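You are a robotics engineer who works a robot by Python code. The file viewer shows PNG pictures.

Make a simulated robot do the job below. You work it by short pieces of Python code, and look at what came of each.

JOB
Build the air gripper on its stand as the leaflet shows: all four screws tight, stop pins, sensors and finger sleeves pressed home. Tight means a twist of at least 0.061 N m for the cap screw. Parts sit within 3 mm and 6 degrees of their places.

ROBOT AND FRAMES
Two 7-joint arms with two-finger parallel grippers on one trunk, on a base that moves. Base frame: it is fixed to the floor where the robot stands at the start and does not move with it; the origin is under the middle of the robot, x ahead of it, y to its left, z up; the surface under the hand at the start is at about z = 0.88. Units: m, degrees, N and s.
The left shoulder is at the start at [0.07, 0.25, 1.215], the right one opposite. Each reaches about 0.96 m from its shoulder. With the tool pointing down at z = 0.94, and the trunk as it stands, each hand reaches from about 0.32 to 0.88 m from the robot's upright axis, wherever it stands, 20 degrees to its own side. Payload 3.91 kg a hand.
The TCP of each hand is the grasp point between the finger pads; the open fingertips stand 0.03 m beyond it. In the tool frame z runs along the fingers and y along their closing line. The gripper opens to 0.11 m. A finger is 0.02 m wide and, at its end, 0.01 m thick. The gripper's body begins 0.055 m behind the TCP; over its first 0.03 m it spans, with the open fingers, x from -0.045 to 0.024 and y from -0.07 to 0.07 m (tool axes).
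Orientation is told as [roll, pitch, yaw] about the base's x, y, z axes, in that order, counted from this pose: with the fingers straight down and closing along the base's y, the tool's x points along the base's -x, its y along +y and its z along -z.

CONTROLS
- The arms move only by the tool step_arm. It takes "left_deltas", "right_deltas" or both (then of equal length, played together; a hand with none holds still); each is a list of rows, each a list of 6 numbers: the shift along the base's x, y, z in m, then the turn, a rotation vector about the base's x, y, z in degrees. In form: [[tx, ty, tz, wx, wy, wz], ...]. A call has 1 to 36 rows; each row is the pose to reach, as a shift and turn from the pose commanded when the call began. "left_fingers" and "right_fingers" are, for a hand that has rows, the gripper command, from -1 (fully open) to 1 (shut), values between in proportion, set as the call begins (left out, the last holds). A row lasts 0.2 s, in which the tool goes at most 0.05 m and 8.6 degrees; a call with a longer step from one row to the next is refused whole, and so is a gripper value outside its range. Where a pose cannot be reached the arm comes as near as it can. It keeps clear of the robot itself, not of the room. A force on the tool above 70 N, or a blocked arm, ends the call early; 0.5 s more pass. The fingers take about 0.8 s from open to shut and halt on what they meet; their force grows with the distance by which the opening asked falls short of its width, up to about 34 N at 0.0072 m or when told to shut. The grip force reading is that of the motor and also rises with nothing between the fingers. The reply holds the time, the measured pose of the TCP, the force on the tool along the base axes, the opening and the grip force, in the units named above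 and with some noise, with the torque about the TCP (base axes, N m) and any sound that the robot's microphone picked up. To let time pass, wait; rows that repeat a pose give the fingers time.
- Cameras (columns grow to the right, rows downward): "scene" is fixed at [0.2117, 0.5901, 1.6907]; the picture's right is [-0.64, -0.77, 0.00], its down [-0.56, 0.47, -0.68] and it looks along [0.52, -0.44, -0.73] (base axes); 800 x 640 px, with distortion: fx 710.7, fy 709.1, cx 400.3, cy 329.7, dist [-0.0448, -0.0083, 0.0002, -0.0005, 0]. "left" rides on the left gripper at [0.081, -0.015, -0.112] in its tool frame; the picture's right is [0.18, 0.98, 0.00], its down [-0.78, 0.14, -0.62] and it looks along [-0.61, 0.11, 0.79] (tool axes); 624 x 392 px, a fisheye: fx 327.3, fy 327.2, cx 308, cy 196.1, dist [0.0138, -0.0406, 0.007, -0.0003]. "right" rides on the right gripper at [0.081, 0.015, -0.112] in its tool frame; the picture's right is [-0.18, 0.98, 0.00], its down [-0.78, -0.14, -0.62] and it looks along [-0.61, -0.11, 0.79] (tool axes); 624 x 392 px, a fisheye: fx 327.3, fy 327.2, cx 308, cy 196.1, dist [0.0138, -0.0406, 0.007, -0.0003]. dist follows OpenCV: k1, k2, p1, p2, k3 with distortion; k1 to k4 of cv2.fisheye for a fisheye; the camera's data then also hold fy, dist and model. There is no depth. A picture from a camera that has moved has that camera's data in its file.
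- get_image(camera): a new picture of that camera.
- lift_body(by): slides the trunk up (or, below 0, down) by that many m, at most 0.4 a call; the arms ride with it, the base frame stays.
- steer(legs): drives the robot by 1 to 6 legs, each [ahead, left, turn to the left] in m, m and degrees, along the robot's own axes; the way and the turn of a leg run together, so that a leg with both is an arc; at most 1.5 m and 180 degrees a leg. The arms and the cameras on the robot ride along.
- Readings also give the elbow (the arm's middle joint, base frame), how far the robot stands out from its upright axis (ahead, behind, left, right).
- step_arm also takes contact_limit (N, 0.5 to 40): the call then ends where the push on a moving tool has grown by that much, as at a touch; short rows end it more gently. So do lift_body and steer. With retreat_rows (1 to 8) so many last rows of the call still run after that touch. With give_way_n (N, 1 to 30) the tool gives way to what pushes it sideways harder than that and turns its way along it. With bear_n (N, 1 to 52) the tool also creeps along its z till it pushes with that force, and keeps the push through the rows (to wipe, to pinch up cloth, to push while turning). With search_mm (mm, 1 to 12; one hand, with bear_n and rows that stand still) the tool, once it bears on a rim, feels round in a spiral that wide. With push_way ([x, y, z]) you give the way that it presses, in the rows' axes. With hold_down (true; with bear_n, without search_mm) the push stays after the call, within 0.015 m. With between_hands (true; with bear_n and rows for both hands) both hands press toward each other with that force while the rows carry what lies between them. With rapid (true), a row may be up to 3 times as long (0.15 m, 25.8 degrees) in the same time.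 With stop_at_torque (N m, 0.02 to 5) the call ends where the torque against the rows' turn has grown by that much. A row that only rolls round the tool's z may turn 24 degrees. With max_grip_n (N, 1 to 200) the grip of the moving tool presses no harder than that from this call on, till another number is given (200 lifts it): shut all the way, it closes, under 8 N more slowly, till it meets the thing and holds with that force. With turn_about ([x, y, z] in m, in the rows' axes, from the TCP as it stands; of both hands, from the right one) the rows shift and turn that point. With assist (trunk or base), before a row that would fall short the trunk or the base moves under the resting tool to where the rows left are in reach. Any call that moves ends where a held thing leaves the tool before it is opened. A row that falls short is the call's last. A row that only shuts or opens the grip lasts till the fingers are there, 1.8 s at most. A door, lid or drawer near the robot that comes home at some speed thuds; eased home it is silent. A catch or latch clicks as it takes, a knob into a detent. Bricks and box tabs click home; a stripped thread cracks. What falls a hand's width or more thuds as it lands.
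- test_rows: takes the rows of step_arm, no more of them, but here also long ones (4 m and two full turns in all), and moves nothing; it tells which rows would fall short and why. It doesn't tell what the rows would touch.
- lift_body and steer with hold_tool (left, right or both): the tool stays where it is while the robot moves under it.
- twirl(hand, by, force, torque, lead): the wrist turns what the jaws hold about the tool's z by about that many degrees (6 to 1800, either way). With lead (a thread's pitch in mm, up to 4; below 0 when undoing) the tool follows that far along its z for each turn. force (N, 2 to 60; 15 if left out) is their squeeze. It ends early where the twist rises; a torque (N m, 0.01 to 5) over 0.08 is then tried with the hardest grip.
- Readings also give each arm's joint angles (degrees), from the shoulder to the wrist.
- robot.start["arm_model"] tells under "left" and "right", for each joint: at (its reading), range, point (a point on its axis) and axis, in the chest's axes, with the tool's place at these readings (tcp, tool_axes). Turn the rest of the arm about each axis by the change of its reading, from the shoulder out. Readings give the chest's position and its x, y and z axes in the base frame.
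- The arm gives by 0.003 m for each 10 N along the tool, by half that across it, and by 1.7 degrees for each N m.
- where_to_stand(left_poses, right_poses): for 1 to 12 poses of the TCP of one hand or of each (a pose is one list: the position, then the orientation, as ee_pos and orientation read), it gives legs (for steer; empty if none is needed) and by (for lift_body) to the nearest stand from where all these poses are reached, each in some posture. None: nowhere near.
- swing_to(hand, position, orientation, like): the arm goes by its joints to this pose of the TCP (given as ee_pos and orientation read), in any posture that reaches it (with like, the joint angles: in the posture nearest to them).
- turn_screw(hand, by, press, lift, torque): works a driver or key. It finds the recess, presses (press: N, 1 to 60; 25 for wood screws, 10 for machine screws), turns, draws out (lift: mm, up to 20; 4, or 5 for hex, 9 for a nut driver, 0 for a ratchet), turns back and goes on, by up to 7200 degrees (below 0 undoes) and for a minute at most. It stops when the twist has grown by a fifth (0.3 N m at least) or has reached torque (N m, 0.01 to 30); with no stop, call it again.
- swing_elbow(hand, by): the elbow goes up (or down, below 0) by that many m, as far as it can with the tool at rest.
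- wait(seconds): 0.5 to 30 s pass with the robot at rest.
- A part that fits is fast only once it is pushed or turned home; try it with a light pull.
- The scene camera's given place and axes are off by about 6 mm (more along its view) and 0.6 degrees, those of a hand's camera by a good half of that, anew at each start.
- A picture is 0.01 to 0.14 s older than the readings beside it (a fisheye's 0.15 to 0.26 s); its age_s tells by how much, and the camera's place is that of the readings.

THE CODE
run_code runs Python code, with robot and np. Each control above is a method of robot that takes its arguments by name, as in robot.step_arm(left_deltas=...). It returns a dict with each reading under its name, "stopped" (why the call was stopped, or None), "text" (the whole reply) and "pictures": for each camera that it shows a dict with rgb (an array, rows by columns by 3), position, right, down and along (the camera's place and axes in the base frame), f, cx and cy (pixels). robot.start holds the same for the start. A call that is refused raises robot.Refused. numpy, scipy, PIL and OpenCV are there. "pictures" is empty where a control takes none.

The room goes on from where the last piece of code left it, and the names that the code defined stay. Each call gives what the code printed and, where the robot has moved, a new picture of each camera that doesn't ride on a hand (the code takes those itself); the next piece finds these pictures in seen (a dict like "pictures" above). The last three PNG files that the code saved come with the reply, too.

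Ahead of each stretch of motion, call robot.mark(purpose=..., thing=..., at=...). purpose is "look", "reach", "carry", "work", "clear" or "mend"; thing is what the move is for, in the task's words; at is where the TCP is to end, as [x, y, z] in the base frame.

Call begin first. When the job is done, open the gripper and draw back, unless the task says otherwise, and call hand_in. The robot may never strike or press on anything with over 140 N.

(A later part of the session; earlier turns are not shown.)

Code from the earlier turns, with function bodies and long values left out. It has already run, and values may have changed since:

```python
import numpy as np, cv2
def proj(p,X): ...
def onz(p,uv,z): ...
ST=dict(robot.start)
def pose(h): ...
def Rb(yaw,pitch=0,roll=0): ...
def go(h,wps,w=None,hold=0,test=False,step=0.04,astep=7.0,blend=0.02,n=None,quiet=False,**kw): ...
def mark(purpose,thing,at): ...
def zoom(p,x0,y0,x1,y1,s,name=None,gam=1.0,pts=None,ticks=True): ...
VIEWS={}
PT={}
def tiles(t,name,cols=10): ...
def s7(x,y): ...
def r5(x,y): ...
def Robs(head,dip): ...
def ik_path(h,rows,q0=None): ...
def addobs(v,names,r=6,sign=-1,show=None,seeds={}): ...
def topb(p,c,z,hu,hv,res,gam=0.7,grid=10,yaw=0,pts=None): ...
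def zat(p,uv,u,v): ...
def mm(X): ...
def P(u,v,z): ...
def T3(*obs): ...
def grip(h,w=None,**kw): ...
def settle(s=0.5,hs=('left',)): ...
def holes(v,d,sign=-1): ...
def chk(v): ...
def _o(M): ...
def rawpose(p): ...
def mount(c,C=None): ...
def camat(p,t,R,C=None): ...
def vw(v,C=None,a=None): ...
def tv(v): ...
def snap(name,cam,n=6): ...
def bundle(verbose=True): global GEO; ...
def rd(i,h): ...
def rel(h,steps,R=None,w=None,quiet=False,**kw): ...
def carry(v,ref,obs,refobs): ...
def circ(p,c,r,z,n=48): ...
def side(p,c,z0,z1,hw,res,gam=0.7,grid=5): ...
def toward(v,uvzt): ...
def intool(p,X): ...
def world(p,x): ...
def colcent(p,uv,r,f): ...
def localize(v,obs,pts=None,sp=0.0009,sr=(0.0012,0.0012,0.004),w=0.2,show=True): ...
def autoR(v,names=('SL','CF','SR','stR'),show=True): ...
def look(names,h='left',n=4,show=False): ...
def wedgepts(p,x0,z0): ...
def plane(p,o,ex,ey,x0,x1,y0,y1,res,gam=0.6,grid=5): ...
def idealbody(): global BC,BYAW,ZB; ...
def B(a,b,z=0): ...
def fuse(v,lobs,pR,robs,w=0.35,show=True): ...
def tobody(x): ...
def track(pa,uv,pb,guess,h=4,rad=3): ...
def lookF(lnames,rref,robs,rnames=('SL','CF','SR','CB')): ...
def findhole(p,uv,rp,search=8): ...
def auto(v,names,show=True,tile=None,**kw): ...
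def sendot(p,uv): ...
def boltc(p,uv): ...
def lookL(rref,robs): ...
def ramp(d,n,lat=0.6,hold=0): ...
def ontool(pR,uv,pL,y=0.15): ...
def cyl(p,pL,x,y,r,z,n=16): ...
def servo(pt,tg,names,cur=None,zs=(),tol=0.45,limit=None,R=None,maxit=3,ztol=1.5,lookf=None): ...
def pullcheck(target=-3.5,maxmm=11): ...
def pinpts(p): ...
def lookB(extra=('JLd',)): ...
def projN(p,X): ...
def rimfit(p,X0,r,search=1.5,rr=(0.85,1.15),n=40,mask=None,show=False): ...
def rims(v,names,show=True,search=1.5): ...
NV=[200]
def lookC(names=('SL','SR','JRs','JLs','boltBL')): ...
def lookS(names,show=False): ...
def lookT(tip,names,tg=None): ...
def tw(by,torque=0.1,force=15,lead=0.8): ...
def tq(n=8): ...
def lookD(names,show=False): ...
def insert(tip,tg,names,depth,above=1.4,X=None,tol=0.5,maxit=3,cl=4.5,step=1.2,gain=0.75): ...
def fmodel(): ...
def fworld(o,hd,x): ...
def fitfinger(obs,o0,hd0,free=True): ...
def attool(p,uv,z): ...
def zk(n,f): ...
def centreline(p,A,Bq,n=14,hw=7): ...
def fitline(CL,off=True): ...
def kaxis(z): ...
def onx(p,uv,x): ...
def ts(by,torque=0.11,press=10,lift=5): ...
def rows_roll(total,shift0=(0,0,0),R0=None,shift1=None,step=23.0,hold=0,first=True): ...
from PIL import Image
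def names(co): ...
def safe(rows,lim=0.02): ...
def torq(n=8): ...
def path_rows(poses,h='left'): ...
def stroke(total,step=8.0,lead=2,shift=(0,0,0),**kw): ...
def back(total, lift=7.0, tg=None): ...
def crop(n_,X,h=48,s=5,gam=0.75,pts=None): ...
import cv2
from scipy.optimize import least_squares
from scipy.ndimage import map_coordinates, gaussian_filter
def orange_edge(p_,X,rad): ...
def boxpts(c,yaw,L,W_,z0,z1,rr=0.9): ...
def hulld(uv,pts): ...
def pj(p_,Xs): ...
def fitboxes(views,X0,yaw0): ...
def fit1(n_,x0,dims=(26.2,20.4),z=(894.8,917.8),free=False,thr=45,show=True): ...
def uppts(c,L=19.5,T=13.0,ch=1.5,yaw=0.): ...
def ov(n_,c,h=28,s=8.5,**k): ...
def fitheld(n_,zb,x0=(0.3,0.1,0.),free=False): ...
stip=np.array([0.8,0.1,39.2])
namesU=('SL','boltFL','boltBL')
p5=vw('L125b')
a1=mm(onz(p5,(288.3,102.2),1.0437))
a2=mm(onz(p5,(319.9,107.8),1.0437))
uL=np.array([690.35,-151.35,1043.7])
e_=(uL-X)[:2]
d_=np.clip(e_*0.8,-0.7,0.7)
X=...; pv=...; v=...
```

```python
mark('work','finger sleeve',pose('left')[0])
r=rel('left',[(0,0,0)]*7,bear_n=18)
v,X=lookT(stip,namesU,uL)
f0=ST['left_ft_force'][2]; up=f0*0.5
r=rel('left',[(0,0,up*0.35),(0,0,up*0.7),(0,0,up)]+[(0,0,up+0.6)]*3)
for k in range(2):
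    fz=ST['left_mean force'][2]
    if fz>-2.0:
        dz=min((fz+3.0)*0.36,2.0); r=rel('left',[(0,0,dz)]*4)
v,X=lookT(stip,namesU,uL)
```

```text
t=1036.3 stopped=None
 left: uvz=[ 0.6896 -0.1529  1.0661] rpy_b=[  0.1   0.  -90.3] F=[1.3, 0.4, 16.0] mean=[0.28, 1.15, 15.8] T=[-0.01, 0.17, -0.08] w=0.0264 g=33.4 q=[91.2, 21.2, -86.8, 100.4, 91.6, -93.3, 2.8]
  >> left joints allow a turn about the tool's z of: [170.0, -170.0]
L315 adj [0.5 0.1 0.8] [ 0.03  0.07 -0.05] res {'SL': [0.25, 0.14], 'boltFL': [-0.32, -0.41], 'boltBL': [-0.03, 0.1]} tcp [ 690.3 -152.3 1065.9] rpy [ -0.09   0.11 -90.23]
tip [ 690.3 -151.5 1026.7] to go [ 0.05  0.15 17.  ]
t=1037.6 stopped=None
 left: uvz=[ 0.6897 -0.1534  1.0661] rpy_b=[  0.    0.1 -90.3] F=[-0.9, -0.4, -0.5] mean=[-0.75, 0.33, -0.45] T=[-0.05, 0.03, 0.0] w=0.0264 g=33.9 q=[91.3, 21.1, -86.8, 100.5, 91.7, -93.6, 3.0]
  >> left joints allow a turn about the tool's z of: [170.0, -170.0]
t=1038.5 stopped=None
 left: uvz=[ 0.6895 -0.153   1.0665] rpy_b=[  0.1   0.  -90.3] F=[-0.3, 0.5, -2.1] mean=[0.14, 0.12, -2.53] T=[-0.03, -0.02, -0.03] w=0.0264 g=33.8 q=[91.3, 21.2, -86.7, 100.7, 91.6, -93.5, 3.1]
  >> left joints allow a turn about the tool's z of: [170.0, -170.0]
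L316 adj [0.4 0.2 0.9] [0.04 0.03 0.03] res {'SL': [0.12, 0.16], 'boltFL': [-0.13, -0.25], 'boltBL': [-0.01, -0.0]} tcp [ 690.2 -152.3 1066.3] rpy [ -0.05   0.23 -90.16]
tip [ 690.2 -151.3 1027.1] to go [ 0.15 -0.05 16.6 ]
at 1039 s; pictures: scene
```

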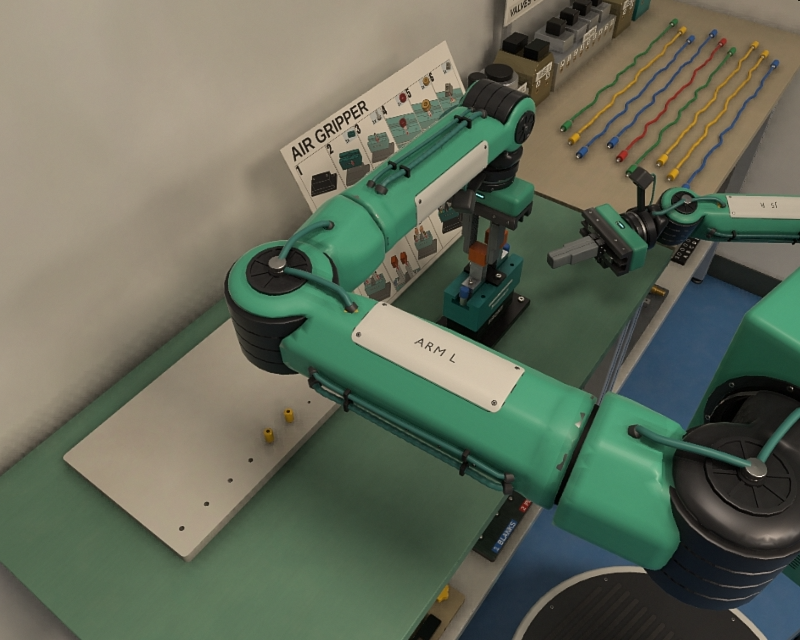

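```python
se1=np.array([794.8,154.0,917.2]); se2=np.array([794.6,193.9,917.2])
best=[]
for n_ in VIEWS:
    try: p_=vw(n_)
    except Exception as e: continue
    for k,s_ in (('s1',se1),('s2',se2)):
        uv=proj(p_,P(*(s_-[0,0,6]))); H,W_=p_['rgb'].shape[:2]
        dvec=P(*s_)-np.array(p_['position'])
        if dvec@np.array(p_['along'])>0 and 15<uv[0]<W_-15 and 15<uv[1]<H-15:
            c=p_['rgb'][int(uv[1]),int(uv[0])].astype(int)
            if c[1]>1.8*c[2] and c[0]>60 and c[0]<1.5*c[1]: best.append((k,round(np.linalg.norm(dvec)/p_['f']*1000,2),n_,np.round(uv).tolist(),round(np.degrees(np.arccos(-dvec[2]/np.linalg.norm(dvec))))))
bs=sorted(best,key=lambda b:b[1])[:24]
for b in bs: print(b)
sel=[b for b in bs if b[4]>28][:6]
tiles([crop(b[2],(se1 if b[0]=='s1' else se2)-[0,0,11],30,8,0.7) for b in sel],'a.png',3); print(sel)
zoom(vw('L123b'),320,125,420,265,8,'b.png',gam=0.55)
```

```text
('s1', np.float64(0.4), 'L249', [317.0, 87.0], 20)
('s2', np.float64(0.49), 'L11', [404.0, 70.0], 23)
('s2', np.float64(0.5), 'L45', [163.0, 171.0], 43)
('s2', np.float64(0.5), 'L46', [162.0, 178.0], 44)
('s2', np.float64(0.51), 'L224', [290.0, 218.0], 44)
('s1', np.float64(0.52), 'L111', [116.0, 95.0], 39)
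('s2', np.float64(0.52), 'L225', [290.0, 217.0], 43)
('s2', np.float64(0.55), 'L44', [176.0, 151.0], 38)
('s2', np.float64(0.56), 'L10', [390.0, 56.0], 20)
('s2', np.float64(0.56), 'L111', [65.0, 53.0], 43)
('s1', np.float64(0.58), 'L4', [61.0, 32.0], 43)
('s1', np.float64(0.58), 'L5', [61.0, 35.0], 43)
('s1', np.float64(0.58), 'L6', [61.0, 33.0], 43)
('s1', np.float64(0.58), 'L30', [137.0, 76.0], 34)
('s2', np.float64(0.58), 'L64', [294.0, 191.0], 39)
('s2', np.float64(0.61), 'L30', [89.0, 38.0], 38)
('s2', np.float64(0.66), 'L116', [256.0, 221.0], 45)
('s1', np.float64(0.67), 'L64', [285.0, 237.0], 47)
('s2', np.float64(0.75), 'L119', [26.0, 162.0], 57)
('s2', np.float64(0.76), 'L120', [26.0, 163.0], 57)
('s2', np.float64(0.81), 'L33', [45.0, 150.0], 53)
('s1', np.float64(0.81), 'L119', [42.0, 207.0], 60)
('s2', np.float64(0.82), 'L2', [309.0, 50.0], 13)
('s1', np.float64(0.82), 'L120', [42.0, 208.0], 60)
[('s2', np.float64(0.5), 'L45', [163.0, 171.0], 43), ('s2', np.float64(0.5), 'L46', [162.0, 178.0], 44), ('s2', np.float64(0.51), 'L224', [290.0, 218.0], 44), ('s1', np.float64(0.52), 'L111', [116.0, 95.0], 39), ('s2', np.float64(0.52), 'L225', [290.0, 217.0], 43), ('s2', np.float64(0.55), 'L44', [176.0, 151.0], 38)]
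at 1039 s; pictures: a.png, b.png
```

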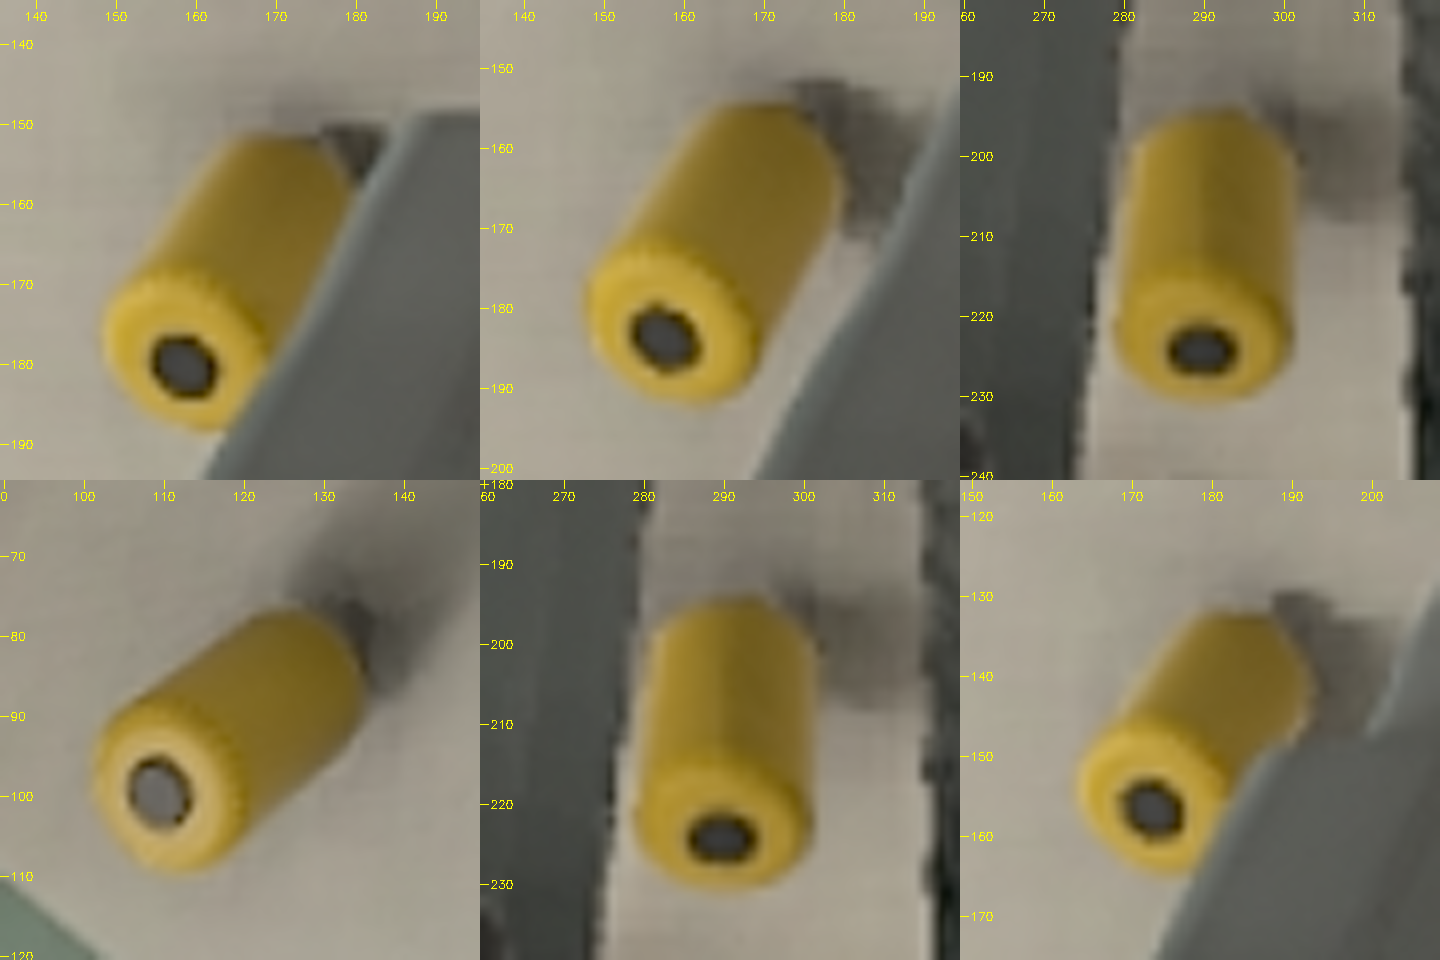

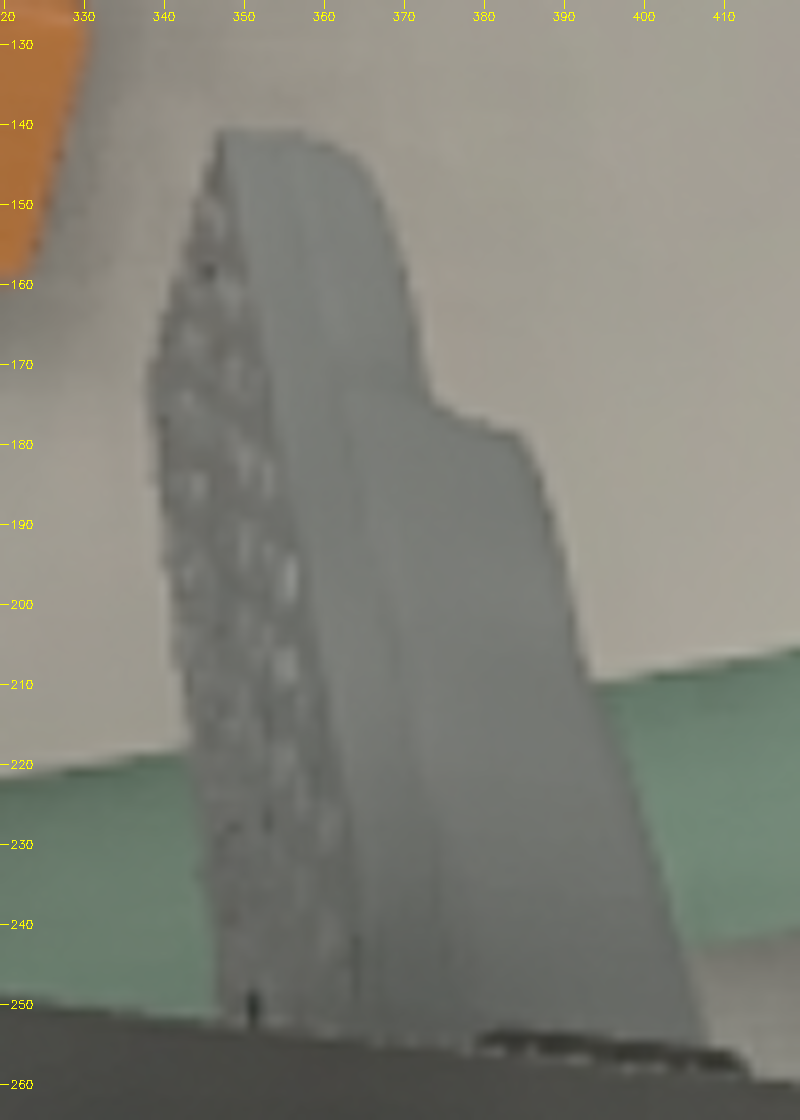

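```python
p_=vw('L123b')
def ony(p_,uv,y):
    a_=np.array(attool(p_,uv,0.)); b_=np.array(attool(p_,uv,30.)); t_=(y-a_[1])/(b_[1]-a_[1]); return a_+t_*(b_-a_)
for uv in [(347,141),(353,172),(358,200),(362,227),(364.5,252),(338,170),(341,200),(344,227),(347,250)]: print(uv,np.round(ony(p_,uv,20.3),1))
def yellow_edge(p_,X):
    im=np.asarray(p_.get('f32',p_['rgb']),float)
    if im.max()<=1.5: im=im*255
    sc=(im[...,0]+im[...,1]-2*im[...,2])/(im[...,0]+im[...,1]+20)
    uv=proj(p_,P(*X)); m=(sc>0.36).astype(np.uint8)
    nlab,lab=cv2.connectedComponents(m); k=lab[int(round(uv[1])),int(round(uv[0]))]
    if k==0: return np.zeros((0,5))
    cs,_=cv2.findContours((lab==k).astype(np.uint8),cv2.RETR_EXTERNAL,cv2.CHAIN_APPROX_NONE)
    c=max(cs,key=len)[:,0,:].astype(float); out=[]
    mk=np.zeros_like(m); cv2.drawContours(mk,[max(cs,key=len)],-1,1,-1)
    gy,gx=np.gradient(gaussian_filter(mk.astype(float),1.5)); H,W_=m.shape
    for x,y in c:
        if not(4<x<W_-5 and 4<y<H-5): continue
        nn=-np.array([gx[int(y),int(x)],gy[int(y),int(x)]]); nn/=np.linalg.norm(nn)+1e-9
        t_=np.linspace(-2.,3.5,23); pr_=[map_coordinates(im[...,ch],[y+t_*nn[1],x+t_*nn[0]],order=1) for ch in range(3)]
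        a_=np.array([q[:2].mean() for q in pr_]); b_=np.array([q[-3:].mean() for q in pr_])
        w_=(np.array(pr_).T-a_)@(b_-a_)/((b_-a_)@(b_-a_)+1e-6); i=np.argmax(w_>0.5)
        if i==0: continue
        tt=t_[i-1]+(t_[i]-t_[i-1])*(0.5-w_[i-1])/(w_[i]-w_[i-1]); out.append([x+tt*nn[0],y+tt*nn[1],*b_])
    return np.array(out)
def cylpts(c,r_,z0,z1,ch=0.9):
    a_=np.linspace(0,2*np.pi,20,endpoint=False); o=[]
    for rr,z in((r_,z0),(r_,z1-ch),(r_-ch,z1)):
        o+=[[c[0]+rr*np.cos(t_),c[1]+rr*np.sin(t_),z] for t_ in a_]
    return np.array(o)
def fitcyls(obs):
    E=[yellow_edge(vw(n_),X-[0,0,9])[::2,:2] for n_,X in obs]; PV=[vw(n_) for n_,X in obs]
    def res(x):
        out=[]
        for i,(p_,e) in enumerate(zip(PV,E)):
            o=x[3+3*i:6+3*i]; out.append(hulld(pj(p_,cylpts(obs[i][1][:2],*x[:3])+o),e)); out.append(o*[0.7,0.7,2])
        return np.concatenate(out)
    s_=least_squares(res,np.r_[5.5,899,917.2,np.zeros(3*len(obs))],loss='soft_l1',f_scale=0.4)
    print(np.round(s_.x[:3],2),np.sqrt(np.mean(s_.fun**2)).round(2),np.round(s_.x[3:].reshape(-1,3),1).tolist()); return s_.x[:3]
cy=fitcyls([('L46',se2),('L224',se2),('L111',se1),('L249',se1),('L119',se1),('L11',se2),('L116',se2)])
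snap('R128','right',n=16)
zoom(vw('R128'),250,30,290,70,20,'a.png',gam=0.8)
```

```text
(347, 141) [11.  20.3 26.4]
(353, 172) [10.8 20.3  0.5]
(358, 200) [ 10.6  20.3 -17.3]
(362, 227) [  9.9  20.3 -30.7]
(364.5, 252) [  8.6  20.3 -40.8]
(338, 170) [-7.  20.3 28.1]
(341, 200) [-8.  20.3  5.2]
(344, 227) [ -8.2  20.3 -12.1]
(347, 250) [ -7.7  20.3 -25.3]
[  5.86 898.77 916.62] 0.45 [[-0.1, 0.5, -0.1], [-0.2, 0.6, -0.0], [-0.5, 0.5, 0.2], [-0.5, -0.5, -0.3], [-0.1, 0.1, -0.0], [-0.1, 0.5, 0.2], [0.7, -1.0, -0.0]]
at 1039 s; pictures: a.png
```

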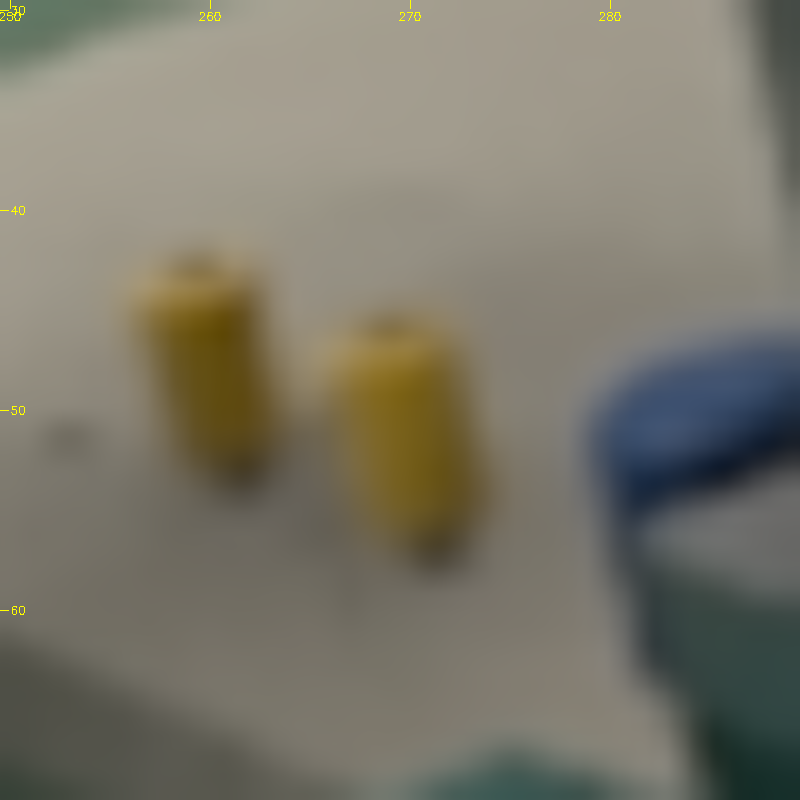

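```python
def xdir(yaw): return np.array([np.cos(np.radians(180+yaw)),np.sin(np.radians(180+yaw)),0])
p0,Rc=pose('left')
mark('clear','finger sleeve',p0+P(0,0,35))
rel('left',[(0,0,-0.8),(0,0,-0.8),(0,0,5),(0,0,20),(0,0,34)],w=0.038)
g1=np.r_[se1[:2],936.3]+4.5*xdir(12)
mark('reach','sensor',P(*g1))
go('left',[(P(702,-85,1098),Rb(-70)),(P(770,110,1020),Rb(-5)),(P(g1[0],g1[1],958),Rb(12))],hold=3,w=0.026)
snap('L129b','left',n=10); pv=vw('L129b')
def fitcyl1(n_,X,z=(898.8,916.7),r_=5.9,thr=0):
    p_=vw(n_); e=yellow_edge(p_,X-[0,0,9]); e=e[e[:,2:].mean(1)>thr][:,:2]
    s_=least_squares(lambda x:hulld(pj(p_,cylpts(x,r_,*z)),e),X[:2],loss='soft_l1',f_scale=0.4)
    uv=pj(p_,cylpts(s_.x,r_,*z)); c=uv.mean(0).astype(int)
    zoom(p_,c[0]-35,c[1]-35,c[0]+35,c[1]+35,11,'b.png',gam=0.7,pts=list(uv))
    print(n_,np.round(s_.x,2),np.sqrt(np.mean(s_.fun**2)).round(2),len(e),'in tool',intool(p_,P(*s_.x,z[1]))); return s_.x
c1=fitcyl1('L129b',se1)
Image.fromarray(pv['rgb']).resize((1248,784),Image.LANCZOS).save('a.png')
```

```text
t=1040.3 stopped=None
 left: uvz=[ 0.6898 -0.1537  1.0993] rpy_b=[  0.1   0.1 -90.3] F=[0.0, 0.4, 0.4] mean=None T=[-0.03, 0.01, 0.02] w=0.0385 g=0.1 q=[93.7, 20.8, -84.5, 99.8, 94.3, -96.2, 2.9]
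  >> left joints allow a turn about the tool's z of: [170.0, -170.0]
t=1045.2 stopped=None
 left: uvz=[0.7921 0.153  0.96  ] rpy_b=[ 0.   0.1 12.4] F=[0.4, 0.1, -1.2] mean=[-0.07, 0.0, 0.05] T=[-0.02, -0.02, -0.01] w=0.0265 g=0.0 q=[81.1, 59.1, -89.6, 103.8, 83.7, -84.0, 71.1]
  >> left joints allow a turn about the tool's z of: [240.0, -100.0]
L129b [795.35 154.65] 0.23 85 in tool [-4.15  0.42 42.39]
at 1045 s; pictures: scene, b.png, a.png
```

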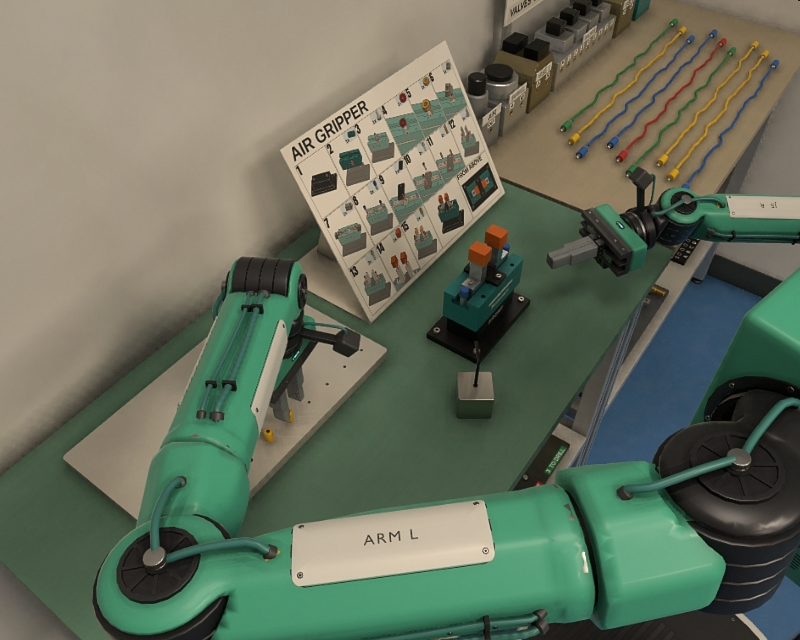

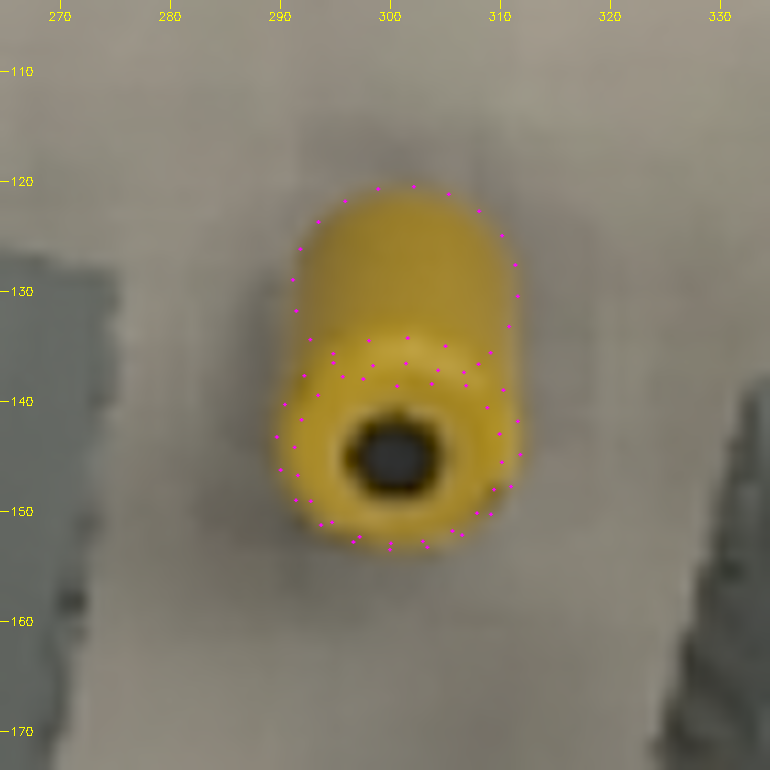

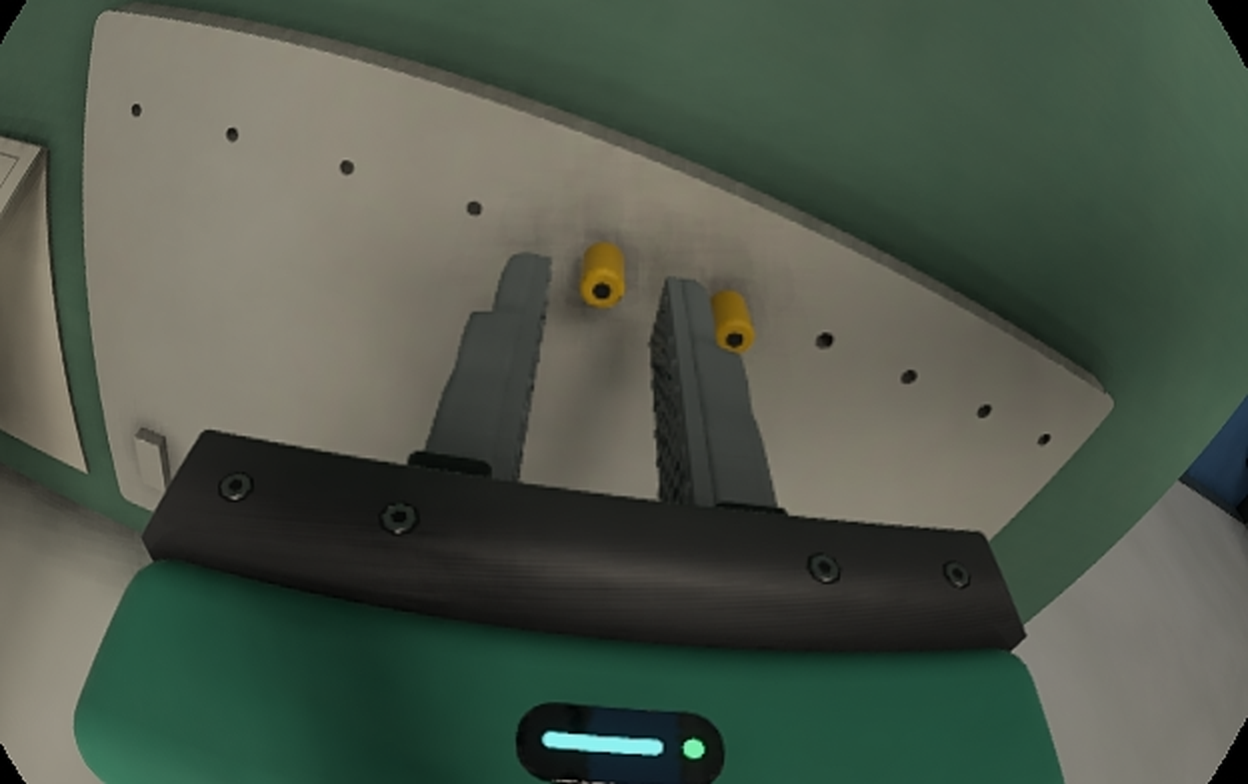

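```python
t0=mm(pv['T'][0]); dz=936.3-t0[2]
rel('left',[(-0.2,0.2,-10),(-0.2,0.2,-19),(-0.2,0.2,dz),(-0.2,0.2,dz),(-0.2,0.2,dz)])
snap('L130b','left',n=10); pv=vw('L130b')
c1=fitcyl1('L130b',np.r_[c1,917]); print(mm(pv['T'][0]))
```

```text
t=1046.4 stopped=None
 left: uvz=[0.79   0.1538 0.9352] rpy_b=[ 0.   0.1 12.4] F=[-0.2, -1.0, -0.4] mean=[-0.25, 0.02, -0.26] T=[0.0, -0.02, -0.01] w=0.0265 g=0.0 q=[79.0, 58.7, -90.8, 103.2, 82.0, -81.4, 71.2]
  >> left joints allow a turn about the tool's z of: [240.0, -100.0]
L130b [794.07 155.37] 0.24 100 in tool [-4.56  0.38 18.28]
[789.8 154.  935. ]
at 1046 s; pictures: scene, b.png
```

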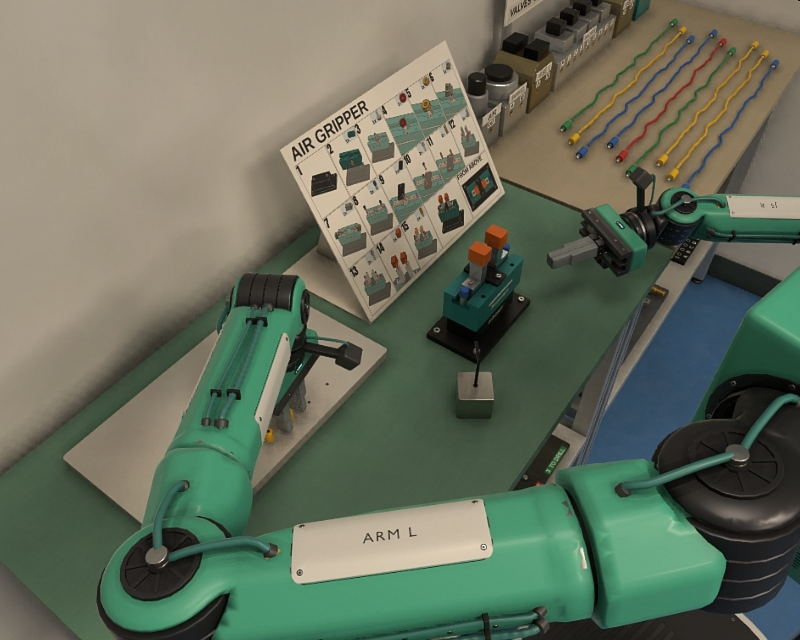

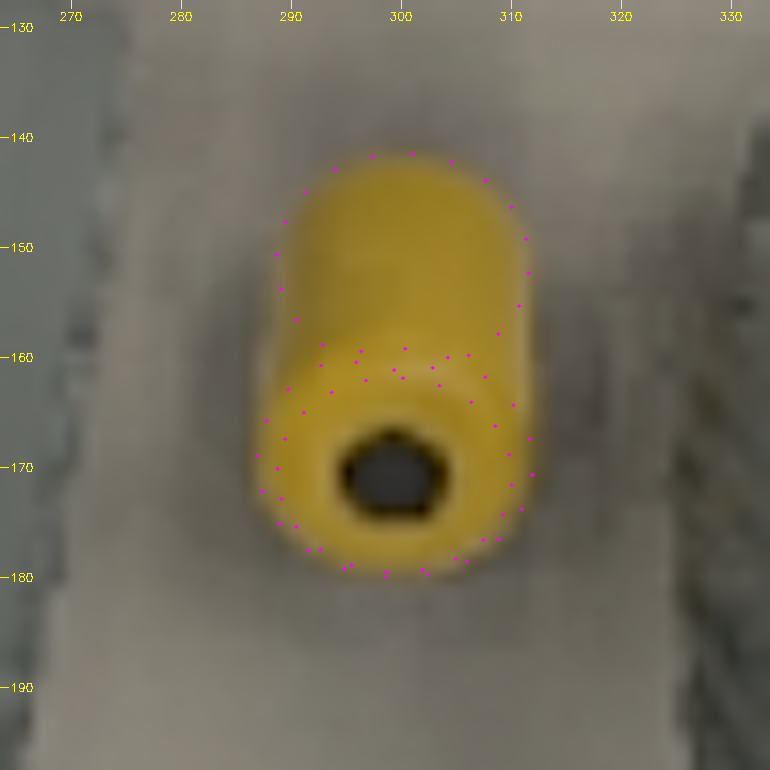

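```python
grip('left')
snap('L131b','left',n=6)
assert 0.009<ST['left_width']<0.013
SRp=mm(PT['SR']); SLp=mm(PT['SL']); print(SRp,SLp)
tR=np.r_[SRp[:2],1042]+4.5*xdir(12)
mark('carry','sensor',P(tR[0],tR[1],1017))
r=rel('left',[(0,0,3),(0,0,8),(0,0,15),(0,0,26)],contact_limit=8)
wps=[(P(775,125,1000),None),(P(690,0,1056),None),(P(652,-110,1056),None),(P(650,-190,1050),None),(P(*tR),Rb(12))]
go('left',wps,hold=3,test=True)
snap('L132b','left',n=12); zoom(vw('L132b'),270,110,330,190,11,'b.png',gam=0.7)
```

```text
t=1047.0 stopped=None
 left: uvz=[0.7903 0.1532 0.9353] rpy_b=[ 0.   0.2 12.4] F=[-0.2, -0.2, -0.3] mean=[-0.33, 0.14, -0.08] T=[0.0, 0.02, 0.02] w=0.0106 g=33.7 q=[79.0, 58.6, -90.8, 103.1, 82.1, -81.5, 71.2]
  >> left joints allow a turn about the tool's z of: [240.0, -100.0]
[ 667.9 -216.1  980.8] [ 668.1 -132.2  980.9]
t=1048.5 stopped=None
 left: uvz=[0.7894 0.1528 0.962 ] rpy_b=[ 0.   0.2 12.4] F=[0.9, -0.3, -0.2] mean=None T=[0.02, 0.0, -0.01] w=0.0106 g=33.7 q=[80.8, 59.2, -89.3, 104.0, 83.7, -84.2, 71.2]
  >> left joints allow a turn about the tool's z of: [240.0, -100.0]
15 rows; every row is in reach
at 1049 s; pictures: scene, b.png
```

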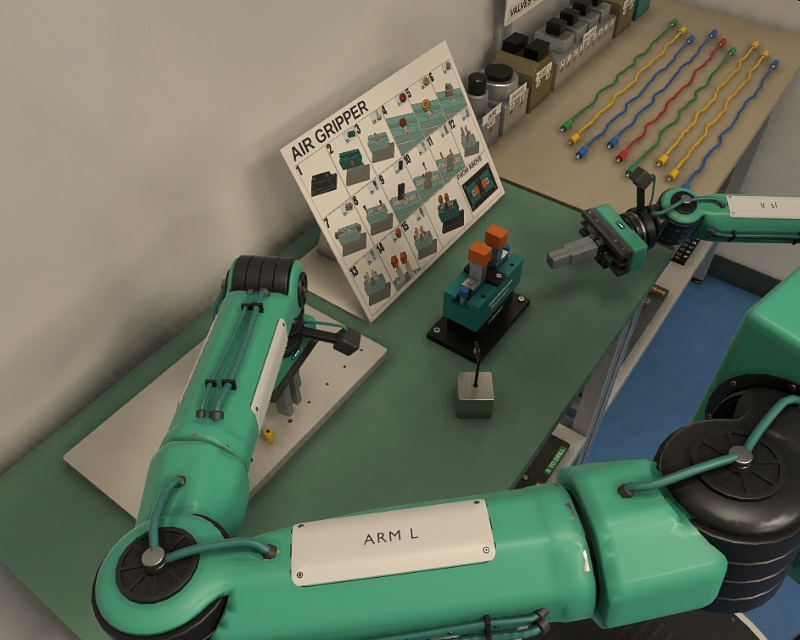

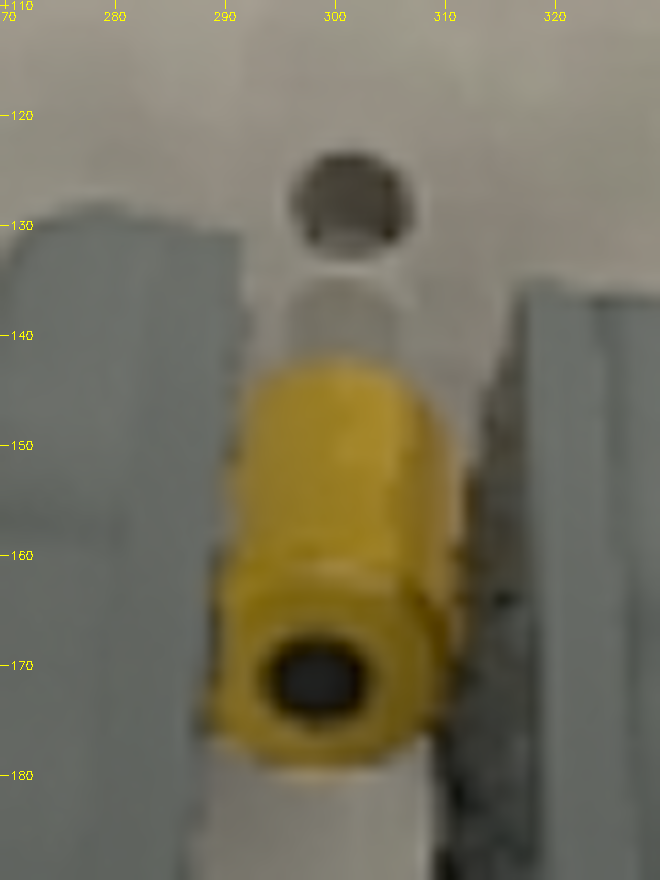

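```python
go('left',wps,hold=3)
snap('L133b','left',n=16); snap('R133b','right',n=16); pv=vw('L133b')
Image.fromarray(pv['rgb']).resize((1248,784),Image.LANCZOS).save('a.png')
zoom(vw('R133b'),280,20,400,130,8,'b.png',gam=0.7)
zoom(pv,270,100,340,190,10,'c.png',gam=0.7)
```

```text
t=1052.3 stopped=None
 left: uvz=[ 0.665  -0.2161  1.0409] rpy_b=[ 0.1  0.  11.7] F=[0.5, -0.2, 1.2] mean=[0.17, -0.33, -0.01] T=[0.01, 0.0, 0.02] w=0.0106 g=34.1 q=[87.9, 12.1, -87.3, 95.4, 88.0, -92.4, 108.9]
  >> left joints allow a turn about the tool's z of: [280.0, -60.0]
at 1052 s; pictures: scene, a.png, b.png, c.png
```

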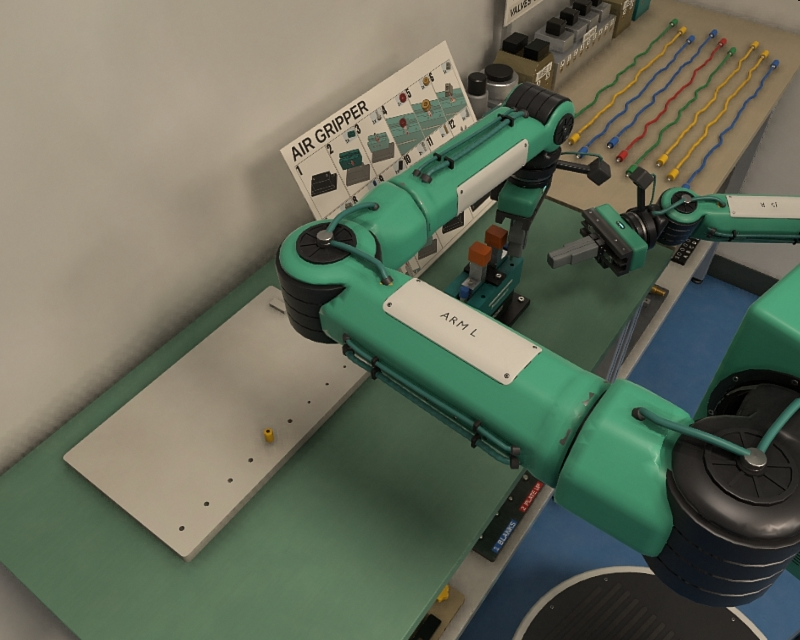

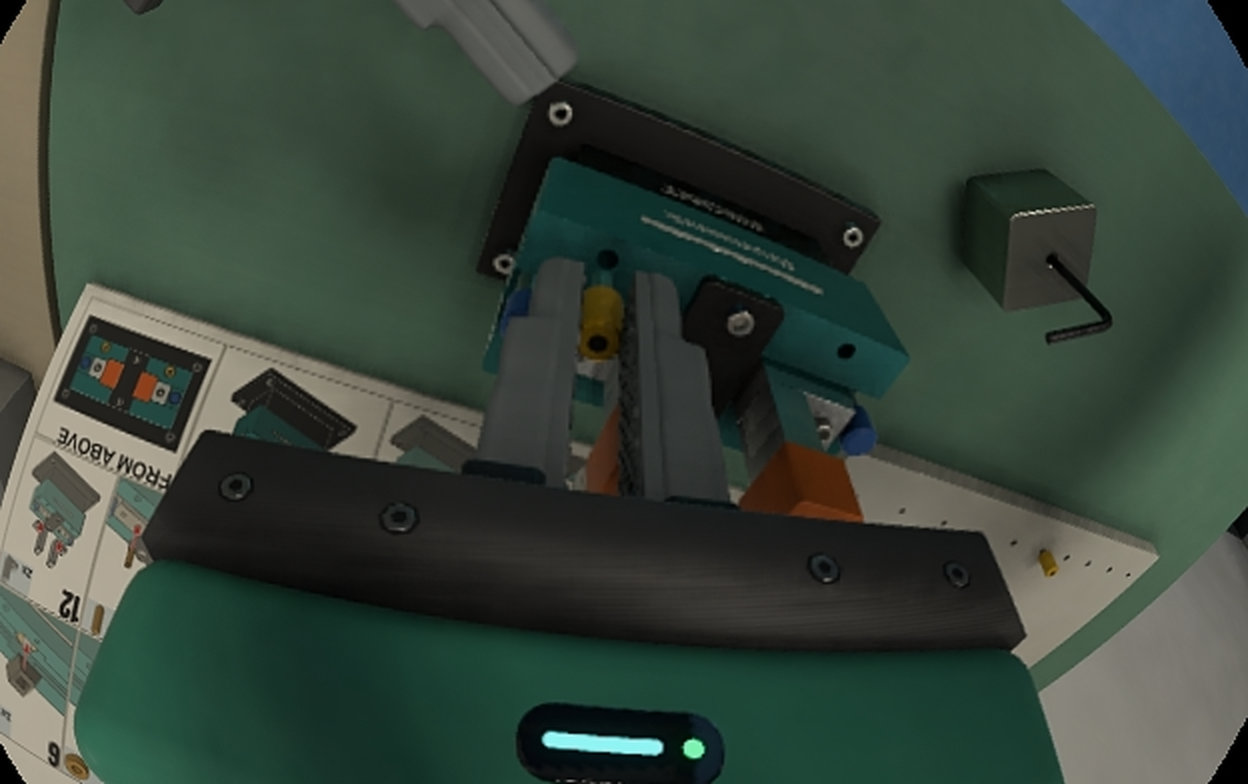

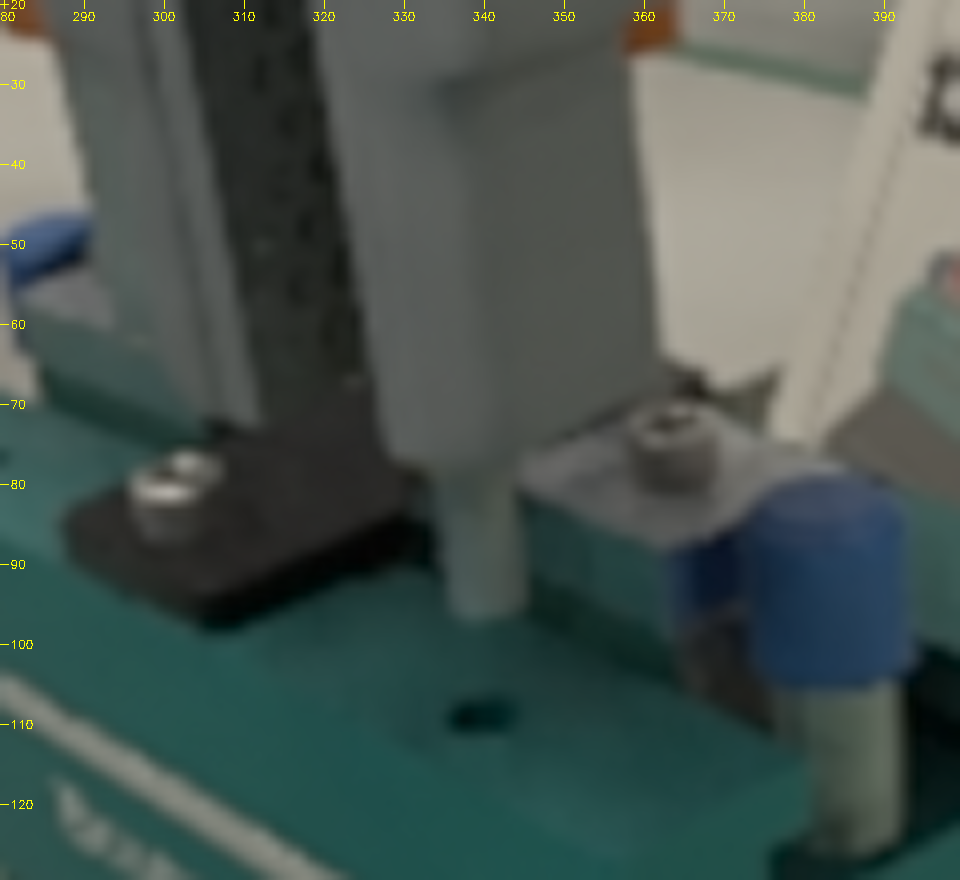

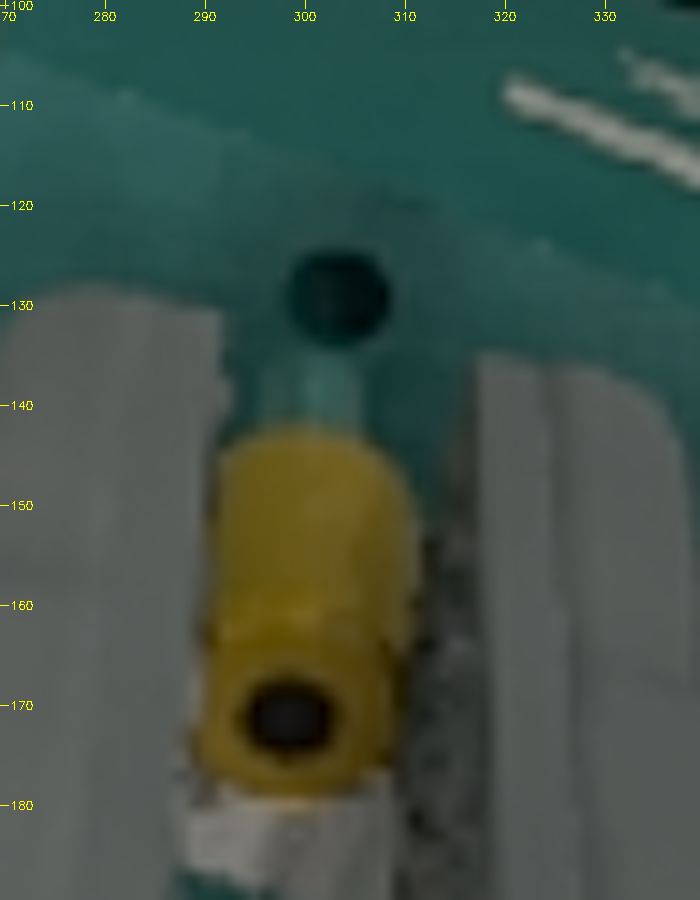

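```python
namesV=('SR','hF','SL','boltFR','boltFL')
rims('L133b',namesV); autoR('R133b',('SL','SR')); pv=vw('L133b'); pr=vw('R133b')
Xt,e_=T3(('L133b',(300.6,139.6)),('R133b',(340.4,95.0))); print(Xt,e_, intool(pv,P(*Xt)))
sn=np.array(intool(pv,P(*Xt)))
def ring(c,r_,n=16): return [np.array(c)+r_*np.array([np.cos(a_),np.sin(a_),0]) for a_ in np.linspace(0,2*np.pi,n,endpoint=False)]
zoom(pr,322,80,358,116,22,'b.png',gam=0.6,pts=list(pj(pr,ring(Xt,2.95)))+list(pj(pr,ring(SRp,3.15))))
p2=vw('L132b')
zoom(p2,283,118,319,154,22,'a.png',gam=0.9,pts=[proj(p2,world(p2,q)) for q in ring(sn,2.95)])
print(attool(pv,(298.3,171.2),18.6))
```

```text
L133b adj [ 0.1 -1.7  0.9] [ 0.1   0.07 -0.17] res {'SR': [-0.05, -0.48], 'hF': [-0.09, 0.33], 'SL': [-0.23, 0.12], 'boltFR': [0.09, 0.09], 'boltFL': [0.63, -0.19]} tcp [ 664.8 -218.3 1041.2] rpy [ 0.14  0.06 11.76]
R133b adj [ 0.1 -0.2 -1. ] [ 0.01  0.   -0.1 ] res {'SL': [0.13, -0.11], 'SR': [-0.09, 0.11]} tcp [ 606.8 -274.8  990.7] rpy [  -0.53   84.11 -123.35]
[ 669.8 -216.6  990.4] [[0.3, -0.4], [0.4, -0.2]] [-5.31  0.56 50.81]
[-5.0376 -0.0603 18.6   ]
at 1052 s; pictures: b.png, a.png
```

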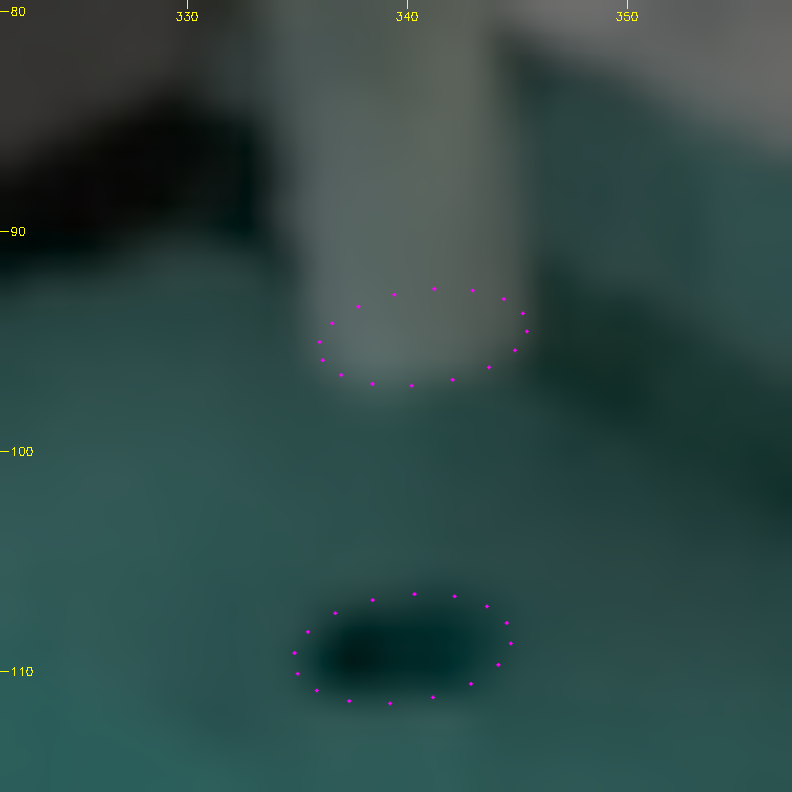

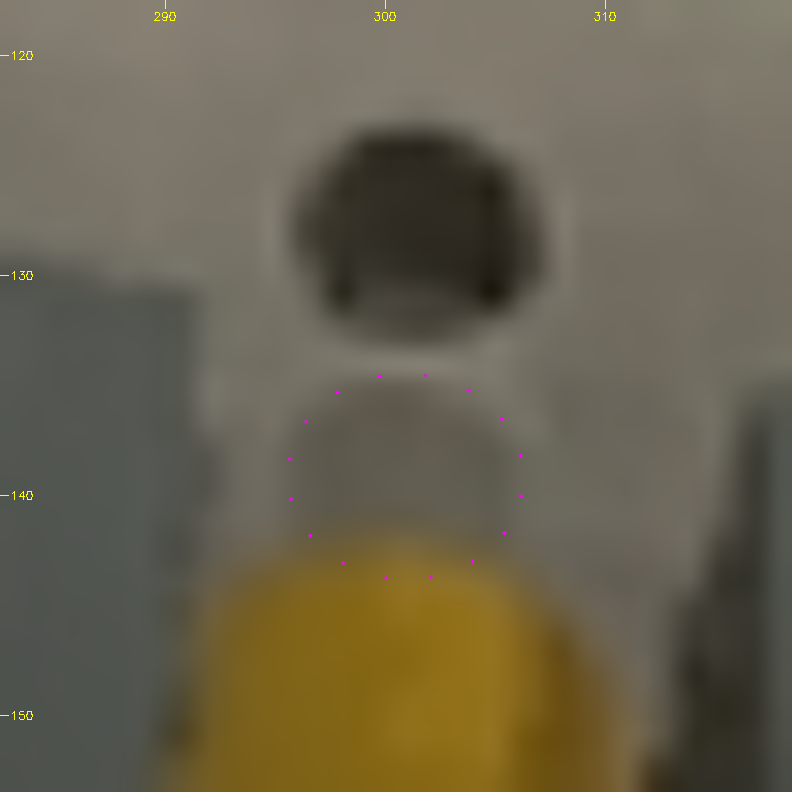

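```python
sn=np.array([-5.25,0.42,50.8]); namesW=('SR','hF','SL')
rims('L133b',namesW); X=mm(world(vw('L133b'),sn)); d_=SRp+[0,0,1.8]-X; print(X,d_)
rel('left',[(d_[0]*0.85,d_[1]*0.85,d_[2]*0.6)]+[(d_[0]*0.85,d_[1]*0.85,d_[2])]*3)
def look2(tg,names,rn=('SL','SR'),rb=(322,90,358,126)):
    NV[0]+=1; v='L%d'%NV[0]; vr='R%d'%NV[0]; snap(v,'left',n=12); snap(vr,'right',n=12)
    rims(v,names); pv=vw(v); X=mm(world(pv,sn)); print('tip',X,'to go',np.round(tg-X,2))
    pr=vw(vr); o=tg
    zoom(pv,283,120,319,156,22,'a.png',gam=0.55,pts=[proj(pv,world(pv,q)) for q in ring(sn,2.95)]+list(pj(pv,ring(tg,3.15,32))))
    zoom(pr,*rb,22,'b.png',gam=0.6)
    return v,X
v,X=look2(SRp,('hF','SL','boltFR','boltFL'))
```

```text
L133b adj [-0.1 -1.7  1. ] [ 0.01  0.01 -0.37] res {'SR': [-0.04, -0.31], 'hF': [-0.01, 0.33], 'SL': [0.02, -0.01]} tcp [ 664.6 -218.3 1041.3] rpy [ 0.04  0.01 11.55]
[ 669.6 -216.8  990.5] [-1.7  0.7 -7.9]
t=1053.1 stopped=None
 left: uvz=[ 0.6643 -0.2166  1.0352] rpy_b=[ 0.1  0.  11.7] F=[0.5, 0.3, -0.7] mean=[0.02, -0.3, -0.03] T=[0.04, 0.02, 0.03] w=0.0106 g=34.3 q=[87.3, 12.2, -87.7, 95.7, 87.4, -92.0, 109.0]
  >> left joints allow a turn about the tool's z of: [280.0, -60.0]
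L317 adj [-0.3  0.4 -0.2] [ 0.1   0.13 -0.1 ] res {'hF': [-0.08, -0.0], 'SL': [-0.34, 0.17], 'boltFR': [0.18, -0.03], 'boltFL': [0.49, -0.22]} tcp [ 663.8 -215.5 1034.4] rpy [ 0.17  0.08 11.83]
tip [ 668.7 -213.8  983.5] to go [-0.8 -2.3 -2.7]
at 1053 s; pictures: scene, a.png, b.png
```

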